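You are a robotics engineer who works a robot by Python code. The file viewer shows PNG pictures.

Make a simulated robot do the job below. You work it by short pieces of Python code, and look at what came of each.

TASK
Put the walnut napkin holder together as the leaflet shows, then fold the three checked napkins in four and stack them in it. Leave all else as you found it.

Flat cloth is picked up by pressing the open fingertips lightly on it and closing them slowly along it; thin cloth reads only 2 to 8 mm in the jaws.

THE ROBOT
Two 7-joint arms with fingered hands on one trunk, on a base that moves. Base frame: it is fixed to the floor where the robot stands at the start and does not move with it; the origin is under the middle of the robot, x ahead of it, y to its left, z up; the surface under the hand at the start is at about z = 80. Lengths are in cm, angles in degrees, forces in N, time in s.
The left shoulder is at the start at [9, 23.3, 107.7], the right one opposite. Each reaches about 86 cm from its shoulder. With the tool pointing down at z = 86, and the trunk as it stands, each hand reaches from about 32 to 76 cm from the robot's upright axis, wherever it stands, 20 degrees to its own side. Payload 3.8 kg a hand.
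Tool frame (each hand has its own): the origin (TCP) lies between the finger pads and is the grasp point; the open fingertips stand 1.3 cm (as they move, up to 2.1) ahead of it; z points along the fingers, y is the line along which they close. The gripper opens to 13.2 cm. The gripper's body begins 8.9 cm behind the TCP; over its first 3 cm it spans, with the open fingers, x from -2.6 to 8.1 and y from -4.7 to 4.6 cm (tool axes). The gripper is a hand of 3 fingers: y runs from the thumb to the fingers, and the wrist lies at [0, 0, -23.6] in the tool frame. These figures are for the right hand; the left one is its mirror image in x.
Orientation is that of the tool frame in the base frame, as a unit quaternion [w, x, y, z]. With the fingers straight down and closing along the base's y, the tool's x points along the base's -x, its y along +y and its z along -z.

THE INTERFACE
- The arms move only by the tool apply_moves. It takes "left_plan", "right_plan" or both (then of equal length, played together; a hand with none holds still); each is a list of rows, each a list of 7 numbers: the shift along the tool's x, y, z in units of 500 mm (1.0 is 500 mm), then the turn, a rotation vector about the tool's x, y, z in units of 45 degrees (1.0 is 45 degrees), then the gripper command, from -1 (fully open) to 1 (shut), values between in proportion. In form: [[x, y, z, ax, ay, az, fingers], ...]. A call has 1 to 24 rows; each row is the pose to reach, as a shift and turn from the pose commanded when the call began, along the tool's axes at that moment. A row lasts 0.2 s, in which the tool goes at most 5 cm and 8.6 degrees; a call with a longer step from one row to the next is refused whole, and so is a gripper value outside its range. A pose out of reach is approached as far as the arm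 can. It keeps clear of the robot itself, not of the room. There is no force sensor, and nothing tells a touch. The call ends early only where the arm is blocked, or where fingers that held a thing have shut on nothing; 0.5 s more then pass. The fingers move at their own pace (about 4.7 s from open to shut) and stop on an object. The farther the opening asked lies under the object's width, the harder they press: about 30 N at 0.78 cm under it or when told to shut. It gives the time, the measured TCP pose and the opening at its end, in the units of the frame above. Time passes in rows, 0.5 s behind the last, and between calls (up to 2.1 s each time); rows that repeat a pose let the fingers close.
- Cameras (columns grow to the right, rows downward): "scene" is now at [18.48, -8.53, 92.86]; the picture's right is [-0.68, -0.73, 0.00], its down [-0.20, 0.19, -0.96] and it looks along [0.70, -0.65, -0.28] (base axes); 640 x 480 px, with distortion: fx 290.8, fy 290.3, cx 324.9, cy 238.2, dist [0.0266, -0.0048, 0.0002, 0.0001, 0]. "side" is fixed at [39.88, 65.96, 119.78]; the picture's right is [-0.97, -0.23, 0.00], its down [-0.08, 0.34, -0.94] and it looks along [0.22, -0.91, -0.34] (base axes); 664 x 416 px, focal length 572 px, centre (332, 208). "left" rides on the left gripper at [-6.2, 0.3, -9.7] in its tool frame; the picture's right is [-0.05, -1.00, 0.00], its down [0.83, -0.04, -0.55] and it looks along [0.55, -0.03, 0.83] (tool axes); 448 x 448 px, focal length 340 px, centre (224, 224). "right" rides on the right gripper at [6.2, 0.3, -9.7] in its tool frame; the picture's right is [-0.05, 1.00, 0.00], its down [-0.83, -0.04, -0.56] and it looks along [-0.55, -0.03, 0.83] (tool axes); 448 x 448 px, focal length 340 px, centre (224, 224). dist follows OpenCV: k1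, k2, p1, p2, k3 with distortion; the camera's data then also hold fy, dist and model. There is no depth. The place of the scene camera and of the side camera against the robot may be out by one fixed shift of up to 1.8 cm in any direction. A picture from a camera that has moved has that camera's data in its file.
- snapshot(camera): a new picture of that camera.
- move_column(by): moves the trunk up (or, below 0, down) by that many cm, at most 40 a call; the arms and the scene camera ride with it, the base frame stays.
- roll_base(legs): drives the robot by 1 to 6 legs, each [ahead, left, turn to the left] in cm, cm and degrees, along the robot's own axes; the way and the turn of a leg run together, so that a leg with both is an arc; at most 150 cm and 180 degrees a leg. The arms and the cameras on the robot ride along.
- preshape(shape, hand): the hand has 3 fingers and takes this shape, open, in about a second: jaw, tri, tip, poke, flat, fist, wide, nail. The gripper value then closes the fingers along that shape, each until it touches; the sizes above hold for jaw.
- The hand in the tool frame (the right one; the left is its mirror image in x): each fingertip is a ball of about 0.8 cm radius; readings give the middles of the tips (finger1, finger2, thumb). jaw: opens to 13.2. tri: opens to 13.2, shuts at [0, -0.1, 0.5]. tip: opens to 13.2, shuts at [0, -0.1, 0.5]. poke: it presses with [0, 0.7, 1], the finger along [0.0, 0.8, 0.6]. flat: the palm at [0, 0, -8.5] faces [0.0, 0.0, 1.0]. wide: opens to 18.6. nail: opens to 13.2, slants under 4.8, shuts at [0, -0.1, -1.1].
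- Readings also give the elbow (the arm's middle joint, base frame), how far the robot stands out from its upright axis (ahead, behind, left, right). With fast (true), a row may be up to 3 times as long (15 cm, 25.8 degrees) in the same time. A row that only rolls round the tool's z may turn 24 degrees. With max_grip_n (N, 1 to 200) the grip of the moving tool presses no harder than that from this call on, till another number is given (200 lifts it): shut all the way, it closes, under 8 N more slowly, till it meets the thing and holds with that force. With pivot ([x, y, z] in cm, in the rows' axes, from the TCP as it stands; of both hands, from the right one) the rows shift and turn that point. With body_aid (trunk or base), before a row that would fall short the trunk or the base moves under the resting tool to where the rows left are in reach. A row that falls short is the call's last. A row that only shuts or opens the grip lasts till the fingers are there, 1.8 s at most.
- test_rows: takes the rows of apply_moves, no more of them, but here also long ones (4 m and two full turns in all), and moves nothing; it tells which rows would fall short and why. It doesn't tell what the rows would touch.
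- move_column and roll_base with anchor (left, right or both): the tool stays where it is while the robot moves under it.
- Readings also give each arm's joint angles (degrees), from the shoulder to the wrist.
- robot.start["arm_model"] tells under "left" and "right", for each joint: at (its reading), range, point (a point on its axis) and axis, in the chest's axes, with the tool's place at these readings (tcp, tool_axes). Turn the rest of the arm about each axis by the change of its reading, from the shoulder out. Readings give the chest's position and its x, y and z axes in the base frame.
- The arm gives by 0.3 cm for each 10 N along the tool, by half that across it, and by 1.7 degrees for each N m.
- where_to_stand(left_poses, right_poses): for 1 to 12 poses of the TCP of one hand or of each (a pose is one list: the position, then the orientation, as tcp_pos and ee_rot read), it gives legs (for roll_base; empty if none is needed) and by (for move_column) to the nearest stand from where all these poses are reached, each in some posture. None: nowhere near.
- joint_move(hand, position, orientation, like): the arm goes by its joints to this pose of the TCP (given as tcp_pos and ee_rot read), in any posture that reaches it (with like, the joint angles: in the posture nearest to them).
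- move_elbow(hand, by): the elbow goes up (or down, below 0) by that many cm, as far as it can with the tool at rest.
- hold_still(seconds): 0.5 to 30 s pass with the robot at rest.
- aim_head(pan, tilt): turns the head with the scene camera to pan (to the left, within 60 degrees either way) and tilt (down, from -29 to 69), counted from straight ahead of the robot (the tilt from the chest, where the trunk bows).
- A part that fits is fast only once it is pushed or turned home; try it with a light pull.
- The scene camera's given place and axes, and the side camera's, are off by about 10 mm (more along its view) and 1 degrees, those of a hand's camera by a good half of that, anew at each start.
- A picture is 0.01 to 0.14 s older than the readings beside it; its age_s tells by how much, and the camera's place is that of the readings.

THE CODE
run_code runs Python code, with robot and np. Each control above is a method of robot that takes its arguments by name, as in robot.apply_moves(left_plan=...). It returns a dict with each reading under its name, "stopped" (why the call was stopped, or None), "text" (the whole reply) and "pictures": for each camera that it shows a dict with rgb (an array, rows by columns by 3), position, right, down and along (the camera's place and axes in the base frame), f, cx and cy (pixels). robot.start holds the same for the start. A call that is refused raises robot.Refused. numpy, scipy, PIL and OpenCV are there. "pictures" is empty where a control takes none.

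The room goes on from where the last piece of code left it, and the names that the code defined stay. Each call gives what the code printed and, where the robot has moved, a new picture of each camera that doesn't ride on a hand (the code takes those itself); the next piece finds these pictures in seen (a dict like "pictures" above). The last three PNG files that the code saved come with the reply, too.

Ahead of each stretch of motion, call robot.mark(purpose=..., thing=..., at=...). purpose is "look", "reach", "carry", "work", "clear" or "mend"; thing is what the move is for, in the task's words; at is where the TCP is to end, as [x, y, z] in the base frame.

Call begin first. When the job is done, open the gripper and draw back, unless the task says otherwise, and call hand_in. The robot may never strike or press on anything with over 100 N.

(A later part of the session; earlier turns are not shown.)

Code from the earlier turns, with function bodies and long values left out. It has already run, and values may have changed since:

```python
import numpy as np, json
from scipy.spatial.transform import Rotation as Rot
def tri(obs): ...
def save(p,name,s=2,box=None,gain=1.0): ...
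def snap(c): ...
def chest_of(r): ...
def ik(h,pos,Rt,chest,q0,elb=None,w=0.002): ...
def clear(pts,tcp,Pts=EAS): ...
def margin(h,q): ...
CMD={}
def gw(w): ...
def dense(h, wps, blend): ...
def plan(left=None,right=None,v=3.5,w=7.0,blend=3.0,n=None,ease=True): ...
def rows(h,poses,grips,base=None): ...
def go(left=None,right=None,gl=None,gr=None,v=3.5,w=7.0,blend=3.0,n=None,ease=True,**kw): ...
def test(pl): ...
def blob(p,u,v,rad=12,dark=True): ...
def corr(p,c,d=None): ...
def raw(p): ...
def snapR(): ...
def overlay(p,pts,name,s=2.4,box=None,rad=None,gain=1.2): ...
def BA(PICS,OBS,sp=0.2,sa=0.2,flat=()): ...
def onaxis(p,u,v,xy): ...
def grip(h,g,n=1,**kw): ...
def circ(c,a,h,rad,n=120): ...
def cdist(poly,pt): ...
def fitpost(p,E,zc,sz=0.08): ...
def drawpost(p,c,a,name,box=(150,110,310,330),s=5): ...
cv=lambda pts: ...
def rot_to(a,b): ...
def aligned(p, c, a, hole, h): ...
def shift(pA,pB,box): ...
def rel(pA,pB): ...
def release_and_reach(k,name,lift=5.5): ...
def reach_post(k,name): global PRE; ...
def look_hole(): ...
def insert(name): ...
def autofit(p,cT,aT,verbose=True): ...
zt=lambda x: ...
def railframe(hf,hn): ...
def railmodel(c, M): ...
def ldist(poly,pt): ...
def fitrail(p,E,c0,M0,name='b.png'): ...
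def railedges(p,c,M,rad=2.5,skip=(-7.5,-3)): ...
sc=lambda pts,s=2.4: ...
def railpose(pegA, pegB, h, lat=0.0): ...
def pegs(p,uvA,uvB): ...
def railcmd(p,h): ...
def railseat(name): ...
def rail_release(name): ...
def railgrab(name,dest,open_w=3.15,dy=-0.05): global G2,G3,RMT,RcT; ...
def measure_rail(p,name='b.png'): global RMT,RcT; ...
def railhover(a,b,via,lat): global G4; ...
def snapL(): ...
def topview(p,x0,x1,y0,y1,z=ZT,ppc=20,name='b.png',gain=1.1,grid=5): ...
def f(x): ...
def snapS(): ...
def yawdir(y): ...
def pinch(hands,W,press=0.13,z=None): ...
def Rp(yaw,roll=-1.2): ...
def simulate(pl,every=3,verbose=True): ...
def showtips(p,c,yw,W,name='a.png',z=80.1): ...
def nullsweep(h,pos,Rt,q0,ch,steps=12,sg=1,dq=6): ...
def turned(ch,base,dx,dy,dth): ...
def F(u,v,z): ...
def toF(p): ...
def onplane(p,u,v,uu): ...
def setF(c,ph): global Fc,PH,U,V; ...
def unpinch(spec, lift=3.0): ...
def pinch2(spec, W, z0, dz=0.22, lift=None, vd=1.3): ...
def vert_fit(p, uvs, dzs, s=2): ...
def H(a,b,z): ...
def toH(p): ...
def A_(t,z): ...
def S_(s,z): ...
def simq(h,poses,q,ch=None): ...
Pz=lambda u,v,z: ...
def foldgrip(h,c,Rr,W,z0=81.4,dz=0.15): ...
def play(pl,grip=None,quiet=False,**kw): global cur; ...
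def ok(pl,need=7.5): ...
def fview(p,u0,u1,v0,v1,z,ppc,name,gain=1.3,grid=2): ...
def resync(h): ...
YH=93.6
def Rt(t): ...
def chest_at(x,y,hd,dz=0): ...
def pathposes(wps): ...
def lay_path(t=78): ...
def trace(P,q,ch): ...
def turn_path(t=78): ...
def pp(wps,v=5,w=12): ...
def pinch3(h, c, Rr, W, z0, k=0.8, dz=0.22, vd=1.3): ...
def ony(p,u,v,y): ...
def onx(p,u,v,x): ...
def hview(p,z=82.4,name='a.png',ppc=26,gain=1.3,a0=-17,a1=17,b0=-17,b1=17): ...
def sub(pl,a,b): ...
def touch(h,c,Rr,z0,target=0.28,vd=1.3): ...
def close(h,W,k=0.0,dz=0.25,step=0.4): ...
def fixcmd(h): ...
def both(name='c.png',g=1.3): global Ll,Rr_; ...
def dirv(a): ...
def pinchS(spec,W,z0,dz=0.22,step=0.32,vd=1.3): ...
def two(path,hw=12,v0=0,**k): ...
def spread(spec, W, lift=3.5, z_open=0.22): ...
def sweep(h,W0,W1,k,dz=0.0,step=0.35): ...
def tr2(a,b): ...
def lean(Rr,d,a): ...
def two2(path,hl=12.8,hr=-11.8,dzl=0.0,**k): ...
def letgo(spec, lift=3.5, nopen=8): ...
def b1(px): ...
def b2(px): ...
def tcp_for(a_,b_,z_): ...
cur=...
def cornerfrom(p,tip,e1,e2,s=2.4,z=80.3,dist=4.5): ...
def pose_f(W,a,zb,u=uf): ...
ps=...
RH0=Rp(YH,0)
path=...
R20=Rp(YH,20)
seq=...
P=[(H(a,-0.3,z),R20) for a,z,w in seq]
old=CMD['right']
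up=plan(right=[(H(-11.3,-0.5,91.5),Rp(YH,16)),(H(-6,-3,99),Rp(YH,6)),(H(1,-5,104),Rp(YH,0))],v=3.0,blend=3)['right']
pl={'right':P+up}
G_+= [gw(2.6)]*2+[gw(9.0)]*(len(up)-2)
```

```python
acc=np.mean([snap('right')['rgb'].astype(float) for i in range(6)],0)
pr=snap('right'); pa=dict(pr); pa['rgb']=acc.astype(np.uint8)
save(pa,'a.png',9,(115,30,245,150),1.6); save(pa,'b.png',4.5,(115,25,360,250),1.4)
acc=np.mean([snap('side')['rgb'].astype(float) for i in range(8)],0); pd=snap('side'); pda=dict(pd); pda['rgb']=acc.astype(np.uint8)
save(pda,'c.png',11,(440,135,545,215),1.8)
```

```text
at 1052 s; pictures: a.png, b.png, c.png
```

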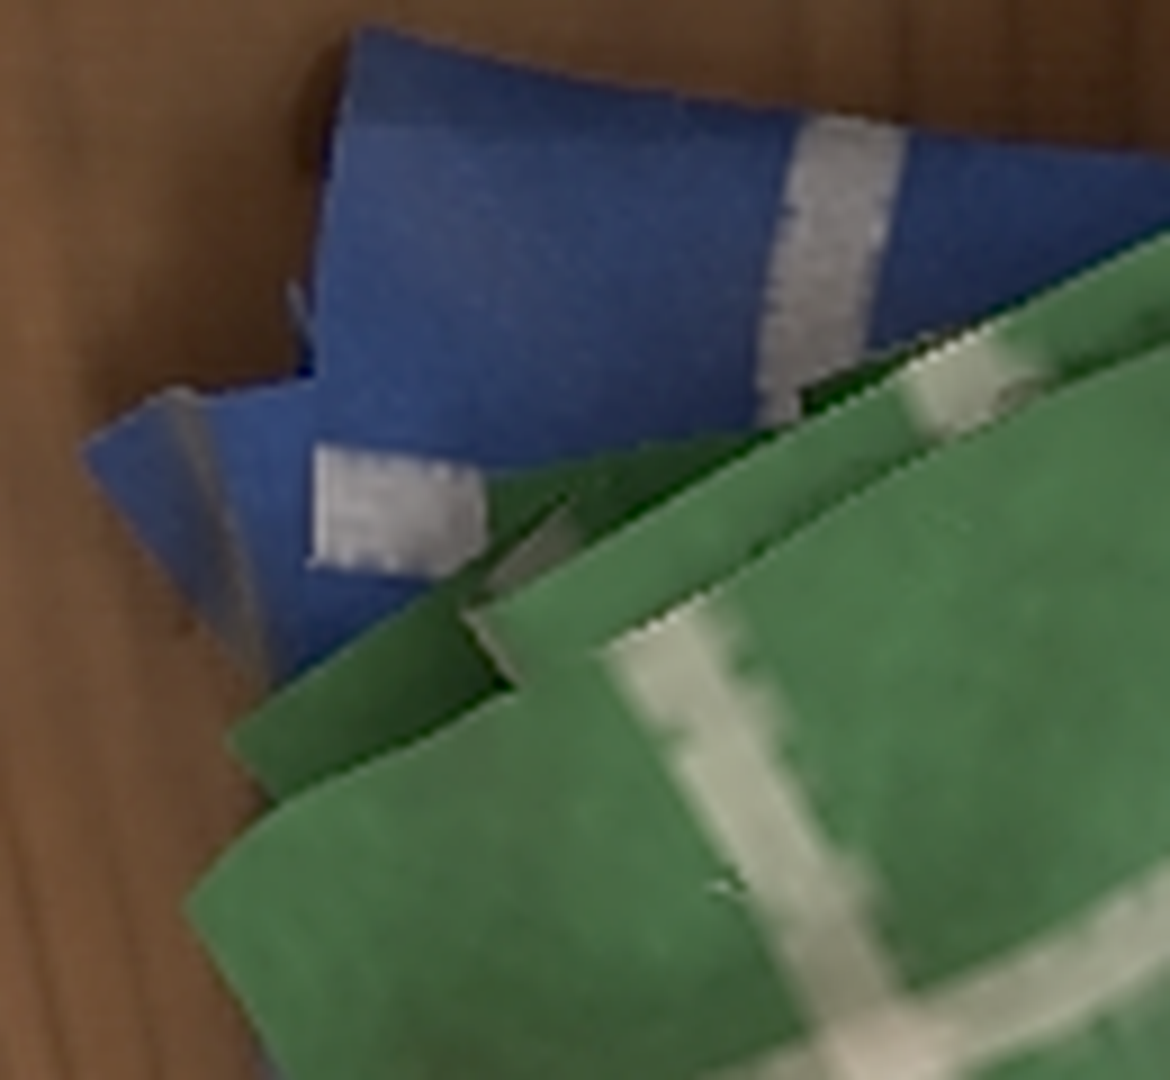

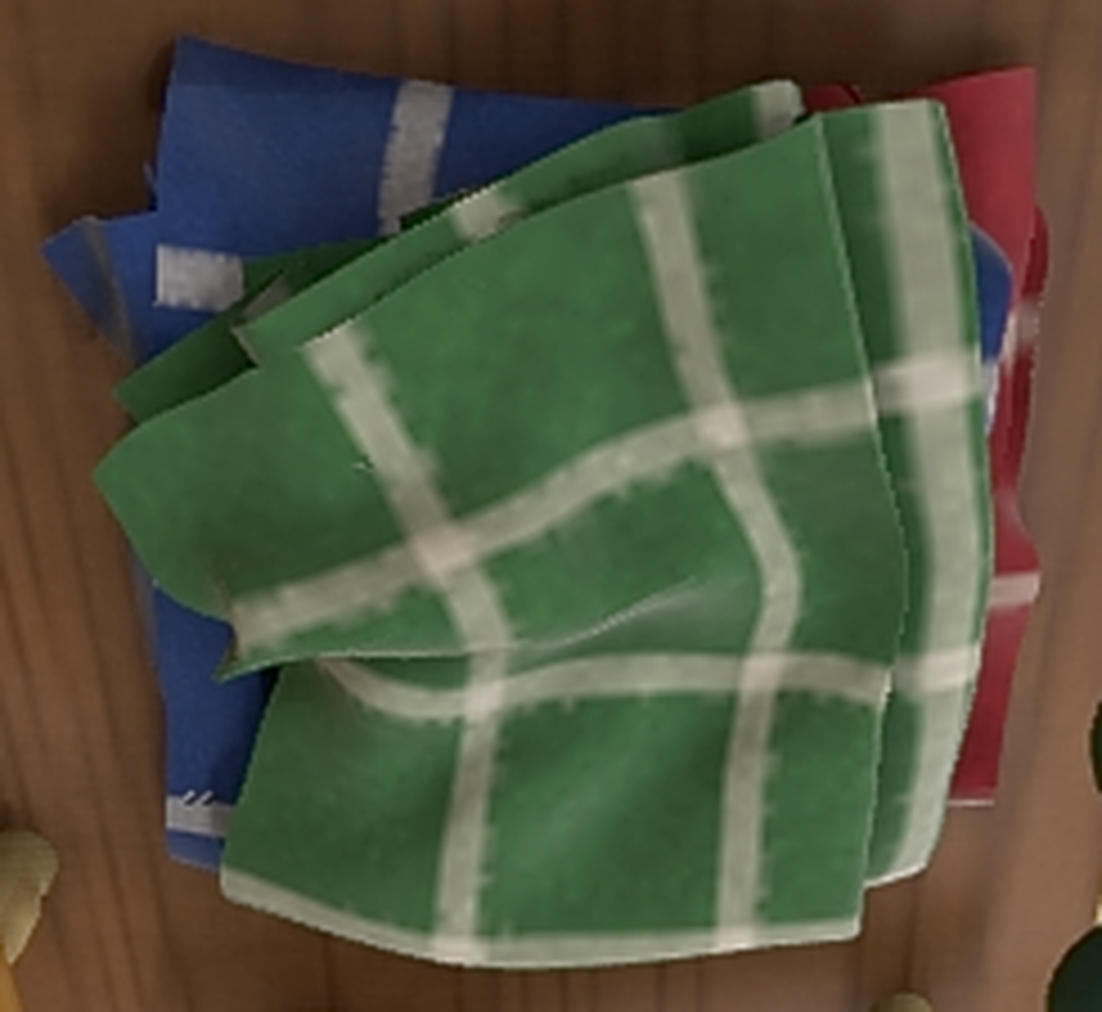

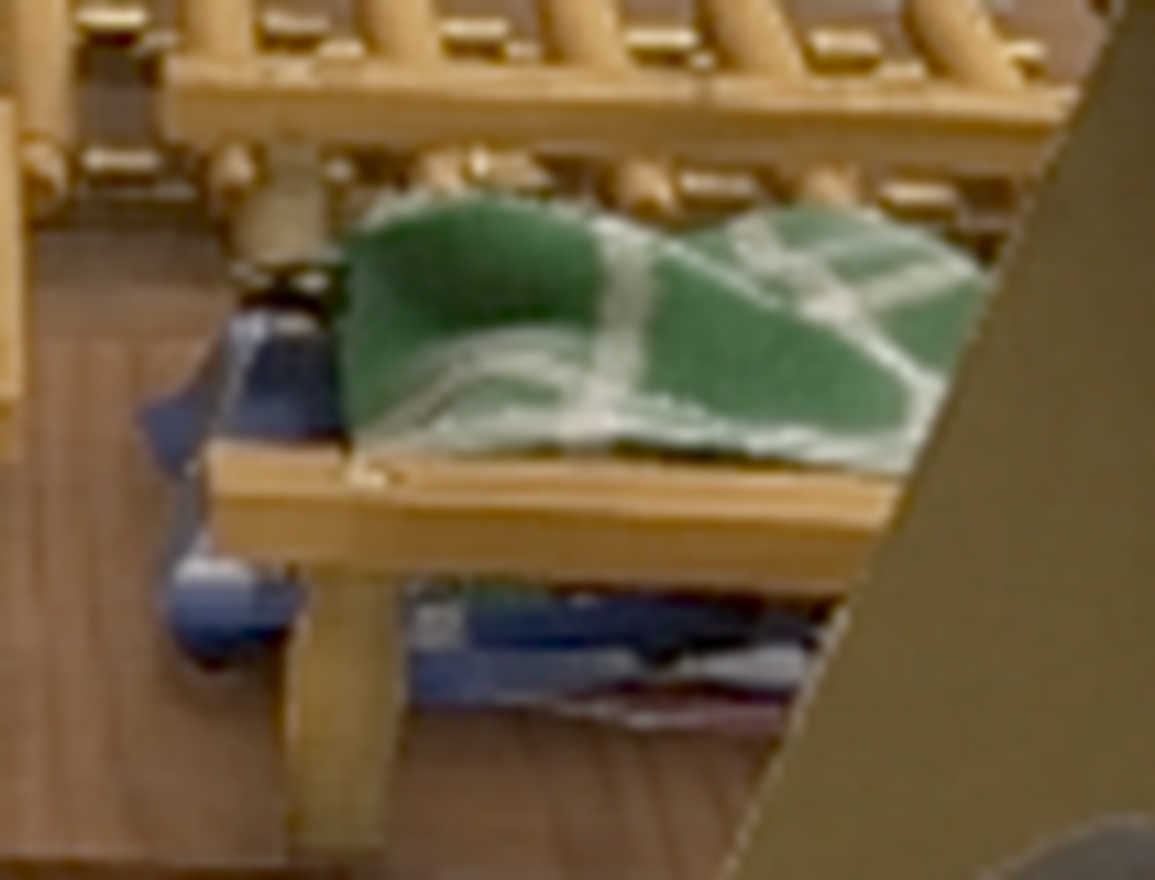

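```python
X,e=tri([(pr,163.4,176.1),(pd,471.8,157.7)]); print('ridge end',toH(X),e)
for cand in [(H(7,-2.0,94.0),Rp(140,0)),(H(8,-1.0,94.0),Rp(150,0)),(H(9.5,0.0,94.0),Rp(183.6,0))]:
    pl=plan(right=[cand],v=2.5,w=7)
    print(ok(pl,5.5))
```

```text
ridge end [ 5.5 -0.3 90.6] [0.59, 0.59]
right end q [ 54. 106. -79.  65. -60.  70. -69.] elbow [ 15. -36. 126.] wrist [ 41. -48. 118.] min clear [26.3 23.4 25.7] margin 30 ik err 0.01
True
right end q [ 54. 105. -77.  65. -62.  71. -77.] elbow [ 15. -36. 126.] wrist [ 42. -46. 118.] min clear [25.9 22.8 25. ] margin 30 ik err 0.01
True
right end q [  55.  103.  -76.   65.  -64.   72. -109.] elbow [ 16. -35. 125.] wrist [ 43. -45. 118.] min clear [25.1 22.  24.7] margin 30 ik err 0.0
True
at 1052 s; pictures: scene, side
```

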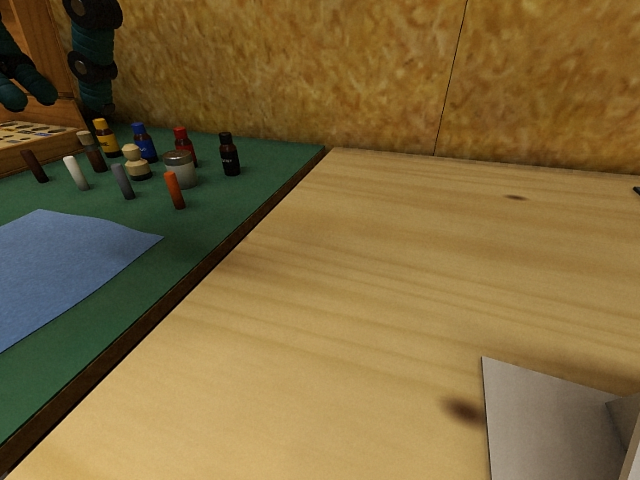

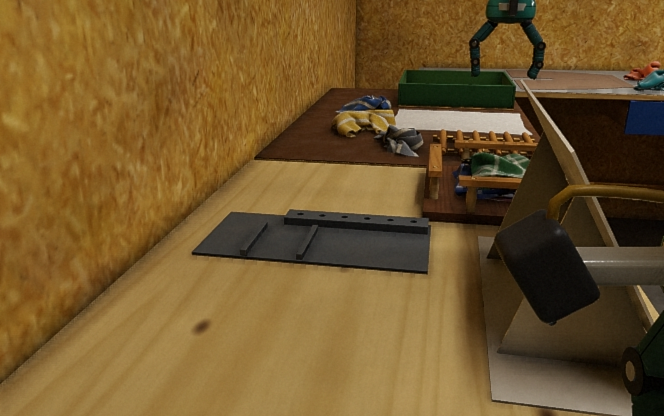

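```python
def campos(p,Rr): return p+Rr@np.array([6.2,0.3,-9.7])
tgt=H(5.5,-4.5,85.8)
for a,b,z,yw,la in [(9,-7,93.5,135,10),(9,-8,93.5,125,15),(10,-6,93.5,150,15),(11,-4,93.5,170,15),(12,-3,93,183.6,18),(7,-9,93.5,110,12)]:
    Rr=lean(Rp(yw,0),yw,la); p=H(a,b,z); c=campos(p,Rr); d=tgt-c
    print((a,b,z,yw,la),'cam',toH(c),'view angle',round(float(np.degrees(np.arctan2(np.linalg.norm(d[:2]),-d[2]))),1))
    print(ok(plan(right=[(p,Rr)],v=2.5,w=7),5.5))
```

```text
(9, -7, 93.5, 135, 10) cam [ 13.9 -13.  102. ] view angle 36.6
right end q [ 62.  82. -90.  14. -52.  90. -89.] elbow [ 24. -31. 119.] wrist [ 44. -53. 117.] min clear [15.2 15.2 27.8] margin 12 ik err 1.68
NOT OK: right hand would fall short: row 6, 7, 8 (row 6: the arm is stretched; short by 1.4 cm and 4.0 degrees; no clear posture reaches the last pose from here; it does with the base 0.0 cm ahead and -10.0 to the left; it does with the tool turned by [0.0, -30.0, -4.0] degrees about the base axes; with body_aid the robot looks for a place from which the rows are in reach)
right fingertips at the last pose, as now bent (base frame): [[40.1, -57.0, 93.0], [38.5, -55.3, 93.5], [46.9, -48.6, 93.3]]
False
(9, -8, 93.5, 125, 15) cam [ 13.2 -15.4 101.3] view angle 40.8
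right end q [ 55.  85. -69.  20. -65.  91. -76.] elbow [ 22. -32. 119.] wrist [ 43. -54. 117.] min clear [16. 16. 28.] margin 6 ik err 3.64
NOT OK: right hand would fall short: row 4, 5, 6, 7 (row 4: the arm is stretched; short by 0.8 cm and 2.0 degrees; no clear posture reaches the last pose from here; it does with the base 0.0 cm ahead and -10.0 to the left and the trunk moved by -15.0; it does with the tool turned by [-25.0, -17.0, 0.0] degrees about the base axes; with body_aid the robot looks for a place from which the rows are in reach)
right fingertips at the last pose, as now bent (base frame): [[39.4, -57.3, 92.9], [38.1, -55.4, 93.6], [47.5, -50.3, 93.3]]
False
(10, -6, 93.5, 150, 15) cam [ 16.9 -11.  101.3] view angle 40.3
right end q [  65.   79.  -91.   13.  -58.   93. -102.] elbow [ 26. -30. 118.] wrist [ 46. -51. 117.] min clear [13.7 13.7 27.7] margin 9 ik err 2.69
NOT OK: right hand would fall short: row 7, 8, 9, 10 (row 7: the arm is stretched; short by 1.7 cm and 7.0 degrees; no clear posture reaches the last pose from here; it does with the base 7.1 cm ahead and -7.1 to the left; it does with the tool turned by [-15.0, -26.0, 0.0] degrees about the base axes; with body_aid the robot looks for a place from which the rows are in reach)
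right fingertips at the last pose, as now bent (base frame): [[42.3, -56.5, 92.9], [40.3, -55.3, 93.6], [46.6, -46.6, 93.3]]
False
(11, -4, 93.5, 170, 15) cam [ 19.2  -6.3 101.3] view angle 41.8
right end q [  68.   78.  -91.   16.  -64.   93. -116.] elbow [ 27. -29. 119.] wrist [ 49. -49. 117.] min clear [13.3 13.3 27.6] margin 10 ik err 1.58
NOT OK: right hand would fall short: row 10, 11, 12, 13 (row 10: the arm is stretched; short by 1.4 cm and 7.0 degrees; the last pose is in reach with the trunk moved by -10.0 cm; with body_aid the robot looks for a place from which the rows are in reach)
right fingertips at the last pose, as now bent (base frame): [[45.0, -54.7, 92.9], [42.7, -54.3, 93.5], [45.7, -44.0, 93.3]]
False
(12, -3, 93, 183.6, 18) cam [ 20.9  -3.3 100.3] view angle 46.8
right end q [  69.   74.  -91.   14.  -70.   94. -128.] elbow [ 28. -27. 118.] wrist [ 51. -46. 116.] min clear [11.7 11.6 27.5] margin 12 ik err 1.52
NOT OK: right hand would fall short: row 11, 12, 13, 14, 15 (row 11: the arm is stretched; short by 1.2 cm and 7.0 degrees; the last pose is in reach with the trunk moved by -5.0 cm; with body_aid the robot looks for a place from which the rows are in reach)
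right fingertips at the last pose, as now bent (base frame): [[47.1, -53.5, 92.3], [44.9, -53.6, 93.1], [45.4, -42.9, 92.8]]
False
(7, -9, 93.5, 110, 12) cam [  9.  -16.8 101.7] view angle 38.9
right end q [ 57.  91. -90.  26. -44.  84. -64.] elbow [ 20. -34. 121.] wrist [ 40. -56. 117.] min clear [19.6 19.9 28. ] margin 24 ik err 2.72
NOT OK: right hand would fall short: row 5, 6, 7 (row 5: the arm is stretched; short by 1.9 cm and 3.0 degrees; no clear posture reaches the last pose from here; it does with the base 0.0 cm ahead and -10.0 to the left; it does with the tool turned by [-13.0, -27.0, -4.0] degrees about the base axes; with body_aid the robot looks for a place from which the rows are in reach)
right fingertips at the last pose, as now bent (base frame): [[36.6, -57.4, 93.0], [35.8, -55.2, 93.5], [46.3, -52.6, 93.3]]
False
at 1052 s; pictures: scene, side
```

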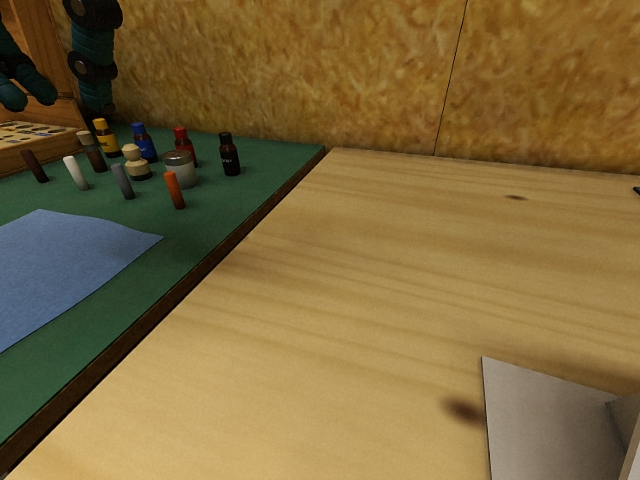

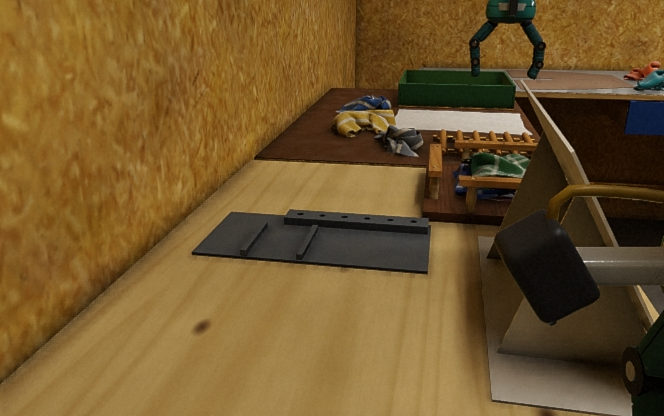

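```python
pA=(H(7.5,-5,95.0),lean(Rp(130,0),130,3)); pB=(H(12,-1.5,93.2),lean(Rp(183.6,0),183.6,12))
pl=plan(right=[pA,pB],v=2.6,w=7.5,blend=0.5)
if ok(pl,5.5):
    robot.mark(purpose='reach',thing='green napkin: ridge at its back edge',at=[float(x) for x in H(4,0,86)])
    play(plan(right=[pA],v=2.6,w=7.5),{'right':gw(9.0)}); prA=snap('right')
    play(plan(right=[pB],v=2.6,w=7.5),{'right':gw(9.0)}); prB=snap('right')
    save(prA,'a.png',2.4,None,1.4); save(prB,'b.png',2.4,None,1.4)
```

```text
right end q [  66.   80.  -78.   25.  -75.   92. -122.] elbow [ 26. -30. 119.] wrist [ 50. -46. 116.] min clear [14.3 14.2 27.6] margin 23 ik err 0.0
t=1054.5 right at [ 41.51 -50.53  95.28] err [ 0.21 -0.01  0.28] ang 0.27 w 8.75 q [54.1, 97.4, -74.4, 44.1, -60.6, 81.6, -69.7] elb [18.0, -34.81, 123.4]
t=1057.2 right at [ 45.82 -46.79  93.38] err [ 0.25 -0.05  0.18] ang 0.22 w 8.75 q [65.6, 78.5, -75.6, 22.7, -76.8, 93.3, -123.3] elb [26.31, -29.31, 118.9]
at 1057 s; pictures: scene, side, a.png, b.png
```

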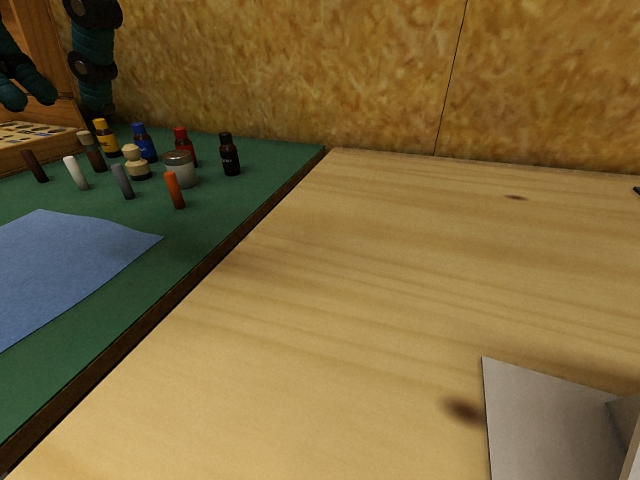

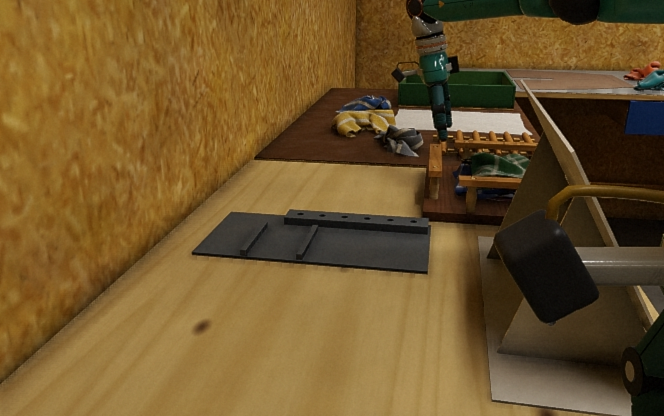

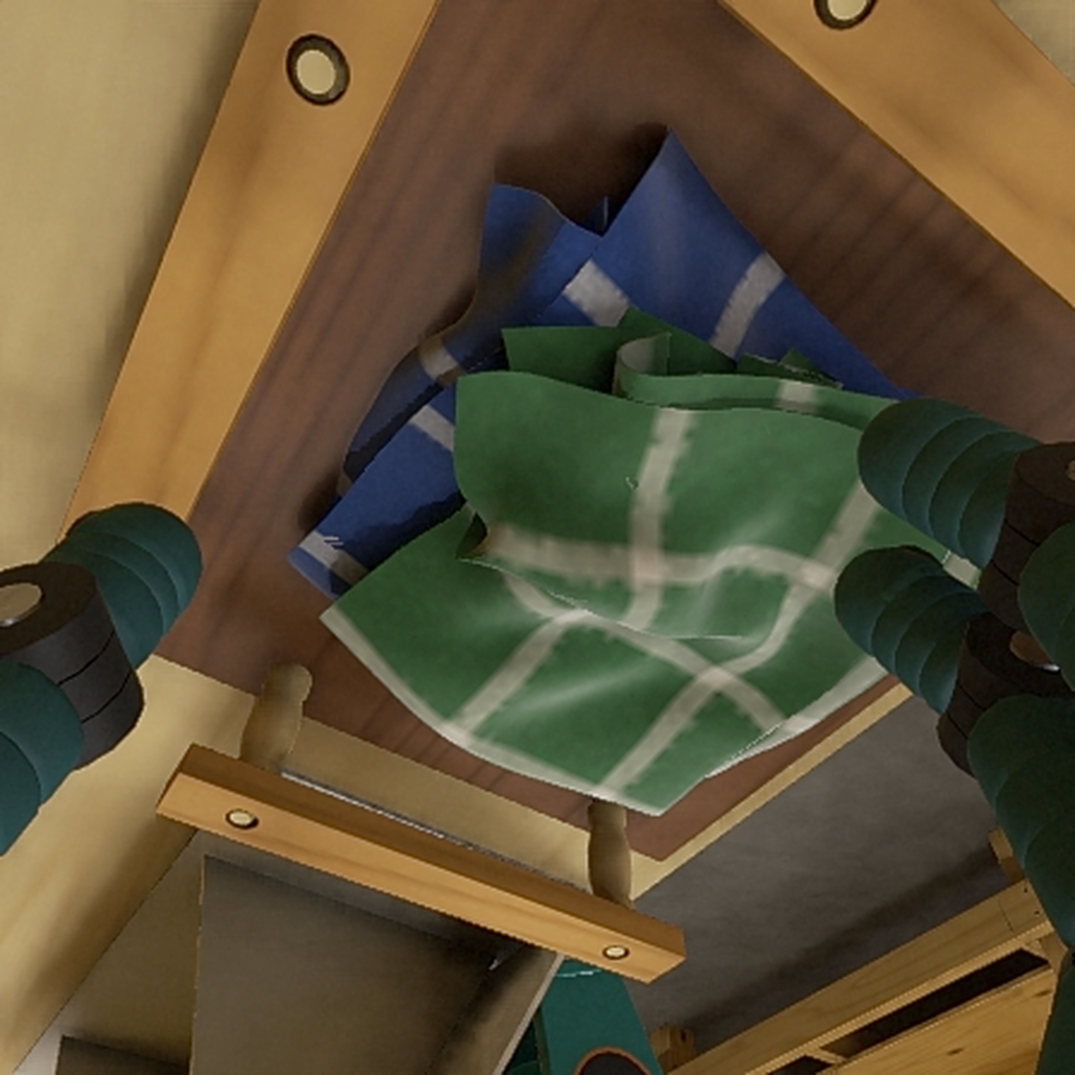

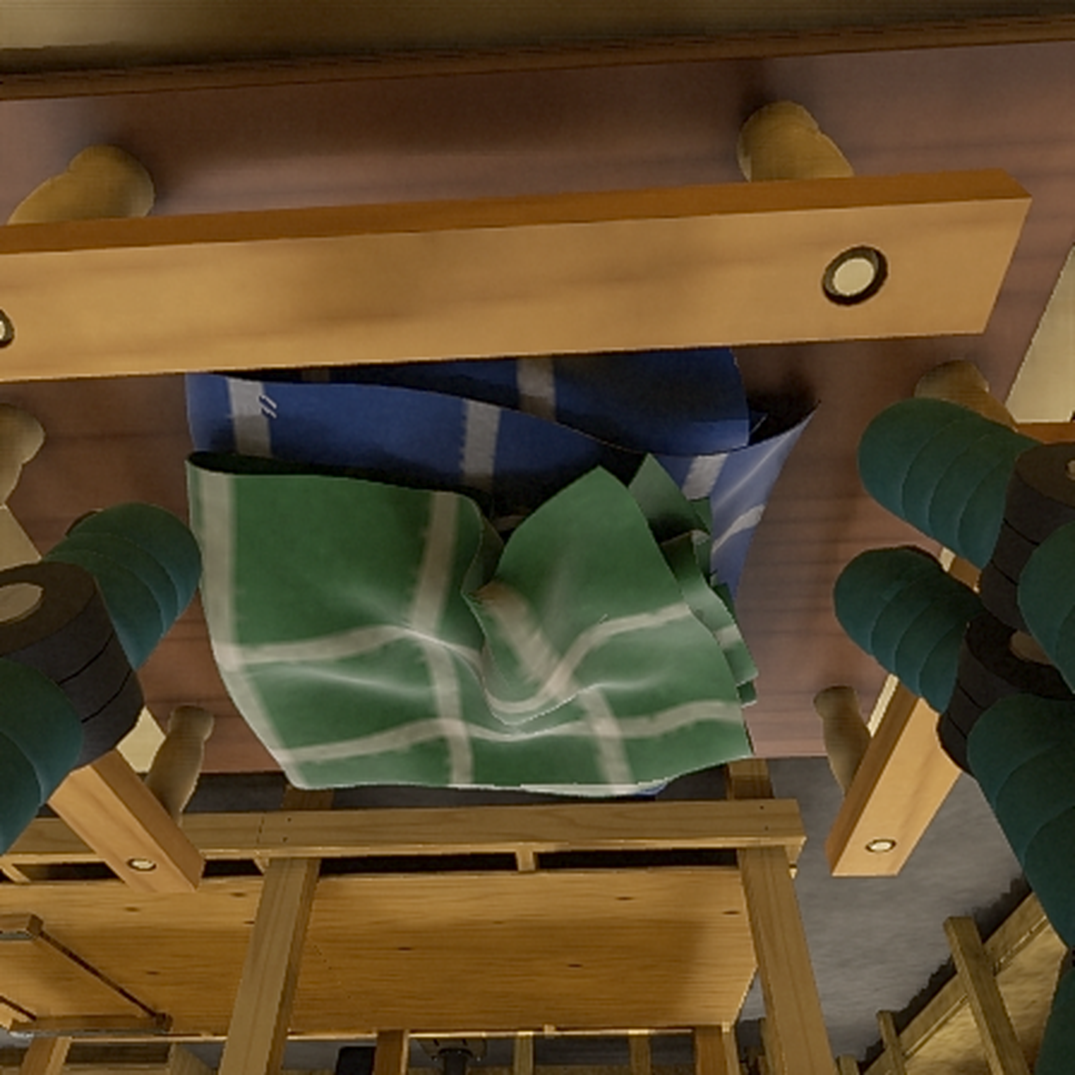

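```python
save(prA,'a.png',7,(180,115,370,215),1.9)
acc=np.mean([snap('right')['rgb'].astype(float) for i in range(8)],0); pBa=dict(prB); pBa['rgb']=acc.astype(np.uint8)
save(pBa,'b.png',8,(170,170,330,305),2.3)
save(pBa,'c.png',5,(70,130,350,340),1.9)
```

```text
at 1057 s; pictures: a.png, b.png, c.png
```

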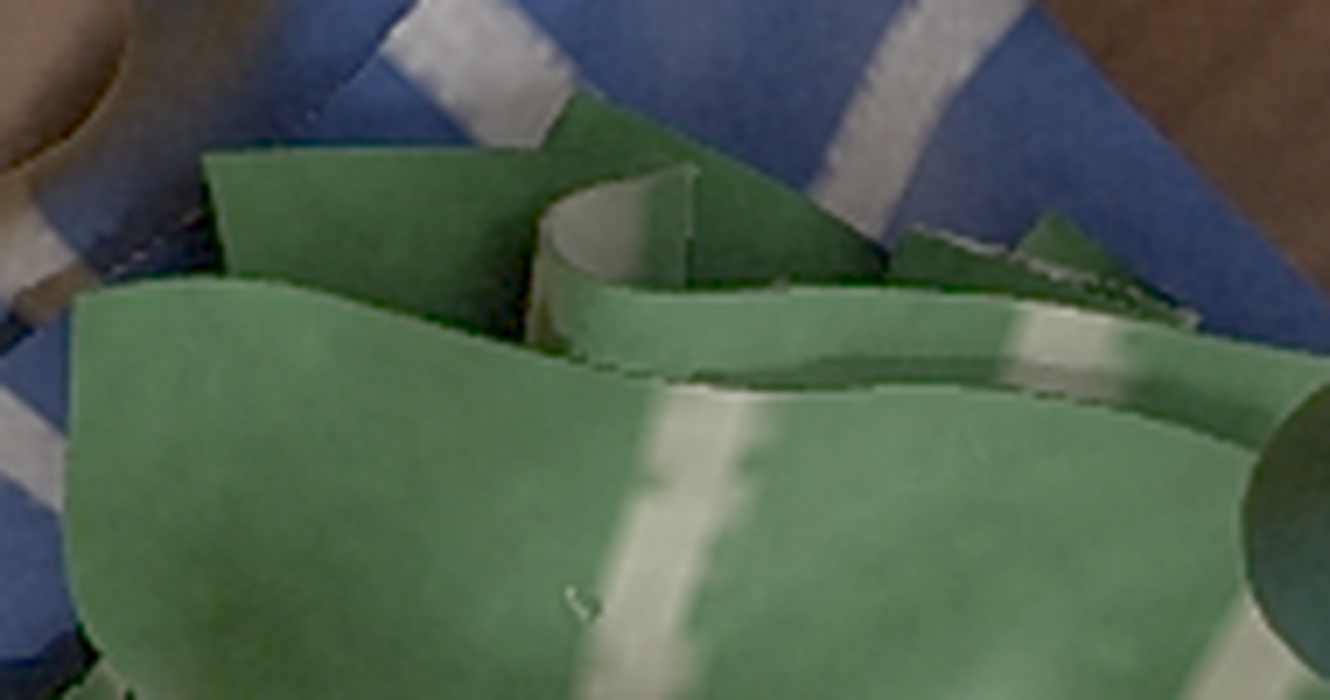

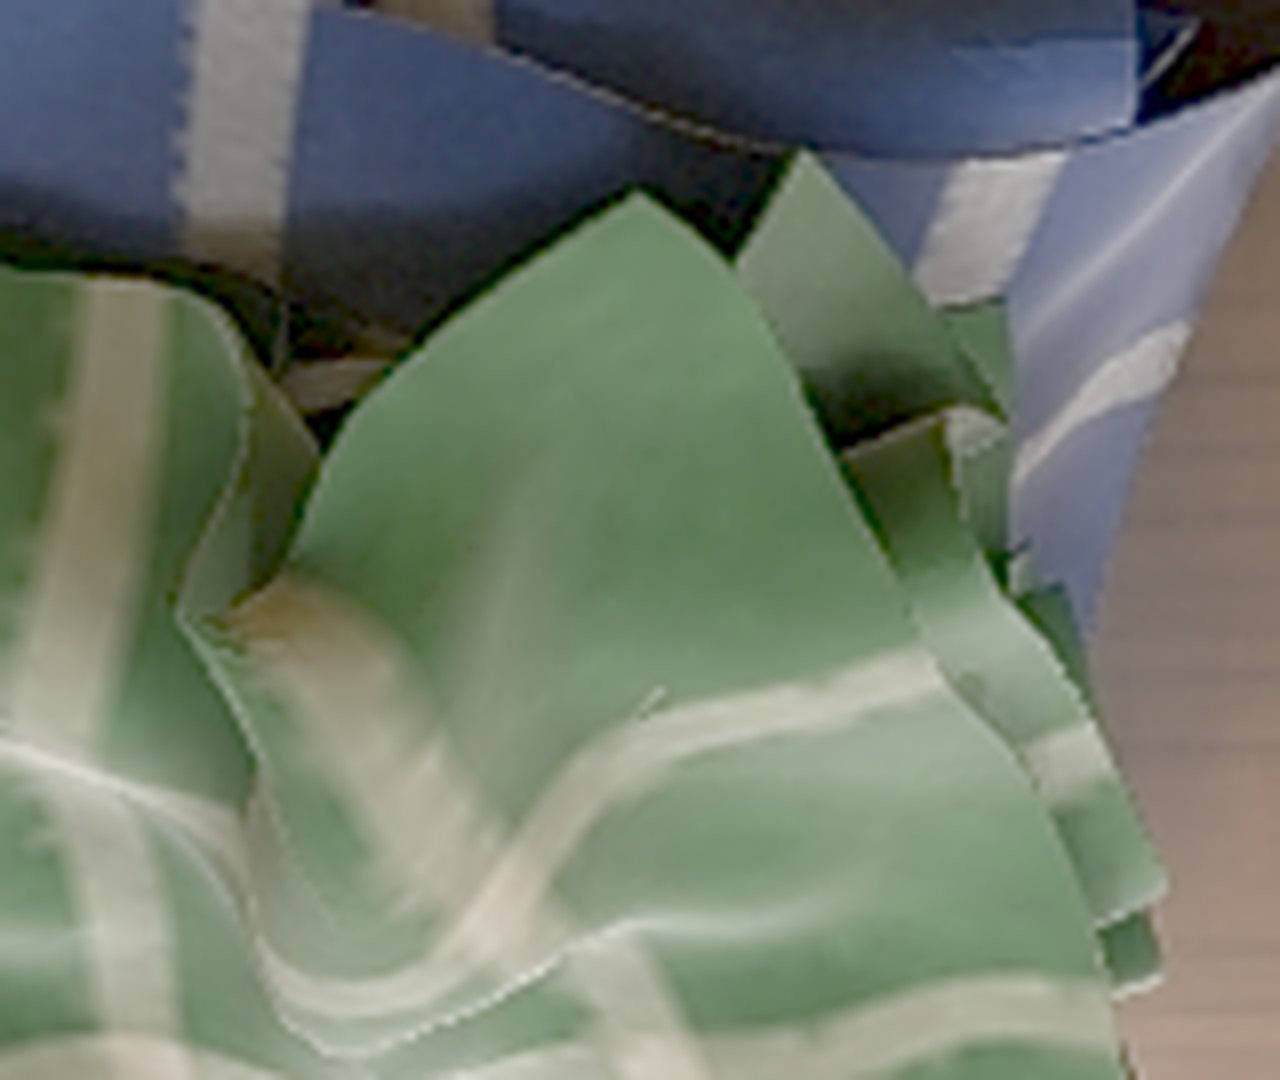

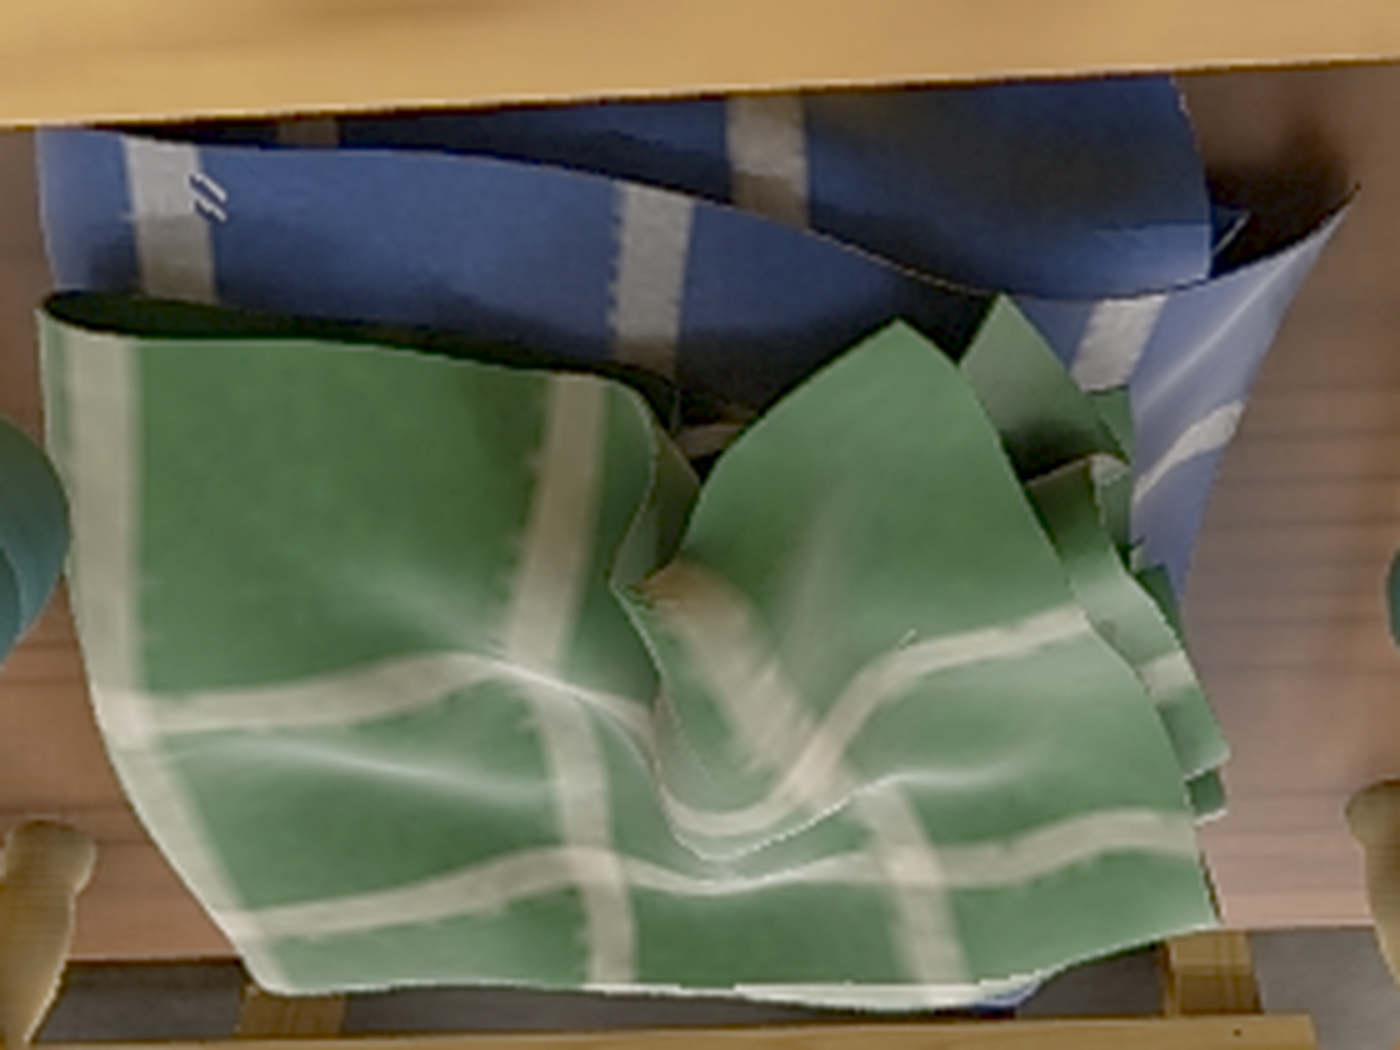

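```python
A_=lambda x,y:(180+x/7,115+y/7); B_=lambda x,y:(170+x/8,170+y/8); T_=lambda x,y:(115+x/9,30+y/9); T2=lambda x,y:(115+x/4.5,25+y/4.5); A2=lambda x,y:(x/2.4,y/2.4); B2=lambda x,y:(70+x/5,130+y/5)
feat={'c1':[(pr,*T_(185,905)),(prA,*A_(75,297)),(prB,*B_(640,190))],
'c2':[(pr,*T_(228,740)),(prA,*A_(205,155)),(prB,*B_(803,147))],
'c3':[(pr,*T_(485,480)),(prA,*A_(578,90)),(prB,*B_(1002,295))],
'bit1':[(pr,*T_(800,388)),(prA,*A_(905,228))],
'bit2':[(prA,*A_(1050,212)),(prB,*B_(1062,585))],
'ridge':[(pr,163.4,176.1),(prA,*A2(457,558)),(prB,*B_(178,610))],
'backleft':[(pr,*T2(222,890)),(prA,*A2(320,615)),(prB,*B2(40,310))],
'frontleft':[(pr,*T2(858,935)),(prA,*A2(662,814)),(prB,*B2(265,990))],
'frontright pleat':[(pr,*T2(820,115)),(prB,*B2(1218,925))],
'l2fold':[(pr,*T2(760,82)),(prB,*B2(1228,757))],
'blue c1':[(pr,*T_(358,22)),(prA,*A2(669,127)),(prB,*B2(1358,187))],
'blue c2':[(pr,*T_(80,450)),(prA,*A2(493,183))],
'l1 line5 edge':[(pr,*T_(655,625)),(prA,*A_(710,388)),(prB,*B_(925,668))],
'cross':[(pr,*T2(440,550)),(prA,*A2(648,570)),(prB,*B_(500,925))],
'cross2':[(pr,*T2(485,695)),(prA,*A2(570,617)),(prB,*B2(545,675))],
'cross3':[(pr,*T2(765,675)),(prA,*A2(712,678)),(prB,*B2(595,865))],
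'cross4':[(pr,*T2(720,425)),(prA,*A2(815,575)),(prB,*B2(910,865))]}
for k,v in feat.items():
    X,e=tri(v); print(k,toH(X),e)
```

```text
c1 [ 8.4 -2.9 87.6] [0.04, 0.03, 0.04]
c2 [ 8.  -4.1 86.8] [0.02, 0.04, 0.04]
c3 [ 5.5 -5.9 85.8] [0.04, 0.03, 0.05]
bit1 [ 2.7 -6.6 86.2] [0.03, 0.03]
bit2 [ 1.1 -7.  85. ] [0.08, 0.08]
ridge [ 6.4  0.3 89.5] [0.08, 0.03, 0.08]
backleft [ 7.7  7.  86.1] [0.16, 0.08, 0.17]
frontleft [-5.9  7.7 87.6] [0.06, 0.09, 0.11]
frontright pleat [-3.9 -7.9 88.1] [0.09, 0.09]
l2fold [-3.3 -8.3 85.5] [0.11, 0.11]
blue c1 [ 6.6 -9.2 83.2] [0.05, 0.1, 0.08]
blue c2 [ 9.6 -6.  83.8] [0.0, 0.0]
l1 line5 edge [ 3.9 -5.1 88.2] [0.07, 0.08, 0.12]
cross [ 2.3 -1.8 89.3] [0.11, 0.02, 0.12]
cross2 [ 1.8  2.  87.2] [0.09, 0.1, 0.02]
cross3 [-3.7  2.  86.8] [0.07, 0.1, 0.05]
cross4 [-2.6 -3.2 87.6] [0.09, 0.03, 0.1]
at 1057 s; pictures: none, as the robot has not moved
```

```python
def R2q(Rr):
    x,y,z,w=Rot.from_matrix(Rr).as_quat(); return [float(w),float(x),float(y),float(z)]
for ro,aa in [(25,-11),(35,-11),(45,-11)]:
    pl=plan(right=[(H(0,0,100),Rp(130,0)),(H(aa,1,93),Rp(YH,ro)),(H(aa,1,87),Rp(YH,ro))],v=3,w=7.5)
    print(ro,aa,ok(pl,5.5))
poses=[(H(-12,1,87),Rp(YH,45)),(H(-12,1,92),Rp(YH,40)),(H(-5,1,87),Rp(YH,45)),(H(12,0,104),Rp(YH,0)),(H(4,0,85),Rp(183.6,0))]
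w=robot.where_to_stand(right_poses=[[float(x) for x in p]+R2q(Rr) for p,Rr in poses]); print(w['text'] if 'text' in w else w)
print(robot.start['arm_model']['right'] if False else [ (j['range']) for j in robot.start['arm_model']['right']['joints']] if 'joints' in robot.start['arm_model']['right'] else robot.start['arm_model']['right'].keys())
print(cur['text'])
```

```text
right end q [  74.  138. -132.  104.  -25.   20.  -68.] elbow [ -3. -35. 131.] wrist [ 12. -46. 108.] min clear [16.8 16.4 20.6] margin 5 ik err 0.01
25 -11 True
right end q [  83.  142. -141.  103.   -1.   19.  -97.] elbow [ -6. -35. 129.] wrist [  9. -47. 106.] min clear [16.9 16.5 20.6] margin 3 ik err 0.01
35 -11 True
right end q [  59.  126. -143.  102.   69.   43. -156.] elbow [  3. -36. 131.] wrist [  6. -47. 104.] min clear [16.9 16.5 20.6] margin 3 ik err 0.01
45 -11 True
legs: [[0.0, -15.0, 0.0]]
by: 0.0
dict_keys(['at', 'range', 'point', 'axis', 'slides', 'tcp', 'tool_axes'])
t: 1057.2
left_tcp_pos: [31.4, 50.11, 99.98]
left_ee_rot: [-0.002, -0.087, 0.996, 0.01]
left_gripper_width: 4.1
left_shape: tip
left_fingertips: [[-1.2, 2.97, 0.58], [1.15, 2.93, 0.51], [0.03, -3.0, 0.43]]
left_joint angles: [89.9, 74.3, -76.5, 113.5, -81.2, 85.6, -34.4]
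left_elbow: [8.72, 68.7, 126.01]
right_tcp_pos: [45.82, -46.79, 93.38]
right_ee_rot: [0.002, 0.994, 0.031, -0.103]
right_gripper_width: 8.75
right_shape: jaw
right_fingertips: [[1.14, 5.3, 0.48], [-1.18, 5.29, 0.49], [0.06, -5.44, 0.28]]
right_joint angles: [65.6, 78.5, -75.6, 22.7, -76.8, 93.3, -123.3]
right_elbow: [26.31, -29.31, 118.9]
right joints allow a turn about the tool's z of: [290.0, -50.0]
trunk travel left (down, up): [-48.4, -0.2]
robot x, y, heading: [-2.89, 17.11, 12.4]
stands out: [50.0, 28.0, 55.0, 81.0]
chest position: [-5.18, 16.59, 118.52]
chest axes: [[0.9702, 0.217, -0.1078], [-0.2183, 0.9759, 0.0], [0.1052, 0.0236, 0.9942]]
head pan, tilt: [10.0, 35.9]
at 1057 s; pictures: scene, side
```

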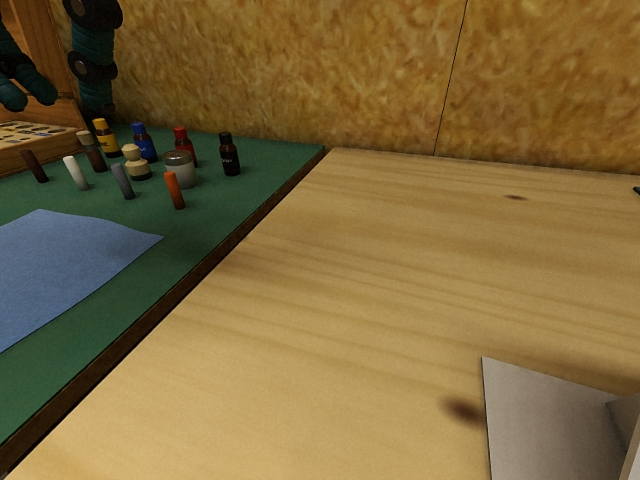

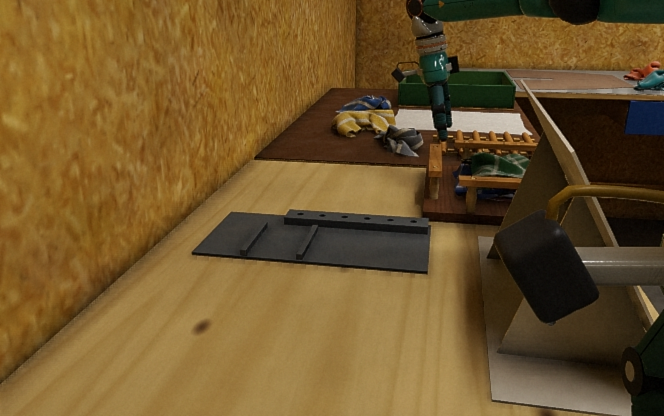

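```python
print(robot.start['arm_model']['right']['range']); print(ps['position'])
def fake(bx,by,bh):
    x,y,h=cur['robot x, y, heading']; Rz=Rot.from_euler('z',bh-h,degrees=True).as_matrix()
    f=dict(cur); f['chest position']=list(Rz@(np.array(cur['chest position'])-[x,y,0])+[bx,by,0]); f['chest axes']=[list(Rz@np.array(v)) for v in cur['chest axes']]
    return f
pl=plan(right=[(H(0,0,100),Rp(130,0)),(H(-12,1,93),Rp(YH,40)),(H(-12,1,87),Rp(YH,45)),(H(-5,1,87),Rp(YH,45)),(H(0,0,103),Rp(YH,10)),(H(13,0,104),Rp(YH,0))],v=3,w=7.5)
for b in [(-4,0,0),(-4,-8,0),(-4,-8,-8),(-8,-10,-10),(-10,-15,0),(-12,-15,-10)]:
    ch=chest_of(fake(*b)); q=np.array(cur['right_joint angles']); mg=99; mq6=99; worst=[99]*3; em=0; qs=[]
    for i in range(6): q,e,pts=ik('right',*CMD['right'],ch,q)
    for p,Rr in pl['right']:
        q,e,pts=ik('right',p,Rr,ch,q); mg=min(mg,margin('right',q)); mq6=min(mq6,abs(q[5])); worst=np.minimum(worst,clear(pts,p)); em=max(em,e); qs.append(q.round(0))
    print(b,'margin',round(mg),'min|q6|',round(mq6),'clear',worst,'err',round(em,2),qs[len(qs)//2],qs[-1])
```

```text
[[-66.0, 170.0], [-23.0, 147.0], [-147.0, 147.0], [2.0, 144.0], [-164.0, 164.0], [-115.0, 115.0], [-172.0, 172.0]]
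[ 17.93  23.78 104.33]
(-4, 0, 0) margin 2 min|q6| 10 clear [28.  26.2 20.6] err 3.27 [  86.  138. -129.  140. -153.   15.   55.] [ 94.  79. -85.  72. -75.  89.   9.]
(-4, -8, 0) margin 2 min|q6| 6 clear [32.1 26.8 20.6] err 4.02 [ 100.  135. -145.  142. -161.   14.   60.] [ 119.   72. -122.   81.  -58.   73.   16.]
(-4, -8, -8) margin 2 min|q6| 18 clear [31.6 26.8 20.6] err 1.75 [ -54.   99.   26.  142. -148.   31.   64.] [  79.   54.  -45.   70. -101.  108.   18.]
(-8, -10, -10) margin 2 min|q6| 49 clear [28.4 25.4 20.6] err 1.13 [  -7.   68.   -0.  142. -134.   64.   34.] [  84.   39.  -39.   52. -114.  110.   10.]
(-10, -15, 0) margin 3 min|q6| 34 clear [34.2 26.8 20.6] err 4.76 [ -39.  109.   18.  140. -133.   34.   69.] [  77.   49.  -37.   65. -109.  112.   22.]
(-12, -15, -10) margin 2 min|q6| 45 clear [28.7 24.9 20.6] err 1.31 [ 103.   84. -128.  142. -162.   45.   99.] [  95.   29.  -52.   30. -107.  102.    5.]
at 1057 s; pictures: none, as the robot has not moved
```

```python
q,e,pts=ik('right',*CMD['right'],chest_of(cur),np.array(cur['right_joint angles'])); print('shoulder',pts[1].round(1))
pl=plan(right=[(H(0,0,100),Rp(130,0)),(H(-12,1,93),Rp(YH,35)),(H(-12,1,87),Rp(YH,40)),(H(-5,1,87),Rp(YH,40)),(H(0,0,103),Rp(YH,10)),(H(12,0,104),Rp(YH,0))],v=4,w=10)
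res=[]
for bx in (-3,-9,-15):
  for by in (17,10,3):
    for bh in (12,0,-12,-24):
        b=(bx,by,bh); ch=chest_of(fake(*b)); q=np.array(cur['right_joint angles']); mg=99; mq6=99; worst=[99]*3; em=0; qs=[]
        for i in range(4): q,e,pts=ik('right',*pl['right'][2],ch,q)
        for p,Rr in pl['right'][2:]:
            q,e,pts=ik('right',p,Rr,ch,q); mg=min(mg,margin('right',q)); mq6=min(mq6,abs(q[5])); worst=np.minimum(worst,clear(pts,p)); em=max(em,e); qs.append(q.round(0))
        if em<0.3: print(b,'margin',round(mg),'min|q6|',round(mq6),'clear',worst,'err',round(em,2),qs[len(qs)//2],qs[-1])
```

```text
shoulder [  3.9  -5.9 119.2]
(-3, 17, 12) margin 2 min|q6| 17 clear [25.2 23.1 20.6] err 0.01 [  88.  142. -144.  102.    9.   19. -107.] [-59. 133.  14.  42. -27.  78. -34.]
(-3, 17, 0) margin 2 min|q6| 14 clear [21.4 20.9 20.6] err 0.01 [  99.  127. -145.  101.   -8.   15.  -88.] [ 79.  74. -57.  35. -95.  99. -25.]
(-3, 10, 12) margin 2 min|q6| 6 clear [27.7 26.3 20.6] err 0.01 [  80.  142. -141.  118.   47.    9. -145.] [-37. 130.   8.  65. -39.  72. -17.]
(-3, 10, -12) margin 21 min|q6| 2 clear [25.4 23.3 20.6] err 0.01 [ 58. 109. -97. 114. -90.   2.   2.] [ 95.  57. -82.  35. -79.  94. -17.]
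(-3, 3, -12) margin 2 min|q6| 12 clear [29.7 26.5 20.6] err 0.01 [  29.  108.  -66.  126. -162.   14.   76.] [ 89.  60. -67.  56. -88.  98.   0.]
(-3, 3, -24) margin 9 min|q6| 23 clear [23.  22.2 20.6] err 0.06 [  45.   92.  -67.  118. -124.   24.   32.] [101.  27. -76.  11. -86.  96. -23.]
(-9, 17, 12) margin 2 min|q6| 15 clear [18.7 18.5 20.6] err 0.04 [  96.  136. -145.   98.   -6.   16.  -89.] [  80.   74.  -44.   11. -111.   99.  -38.]
(-9, 10, 12) margin 3 min|q6| 2 clear [23.6 23.  20.6] err 0.01 [  93.  139. -142.  114.  -40.    4.  -55.] [  55.   81.  -23.   52. -105.  107.  -11.]
(-9, 10, 0) margin 15 min|q6| 1 clear [23.9 22.9 20.6] err 0.01 [  87.  117. -132.  112.  -53.   -1.  -34.] [ 91.  63. -82.  26. -79.  95. -21.]
(-9, 3, 12) margin 7 min|q6| 5 clear [27.8 26.5 20.6] err 0.01 [ 28. 125. -95. 130. -57. -26. -21.] [ 52.  82. -24.  67. -99. 107.   4.]
(-15, 3, 12) margin 2 min|q6| 10 clear [28.5 25.8 20.6] err 0.01 [ 102.  130. -145.  121. -156.   14.   68.] [ 83.  77. -71.  43. -84.  96.  -6.]
at 1057 s; pictures: none, as the robot has not moved
```

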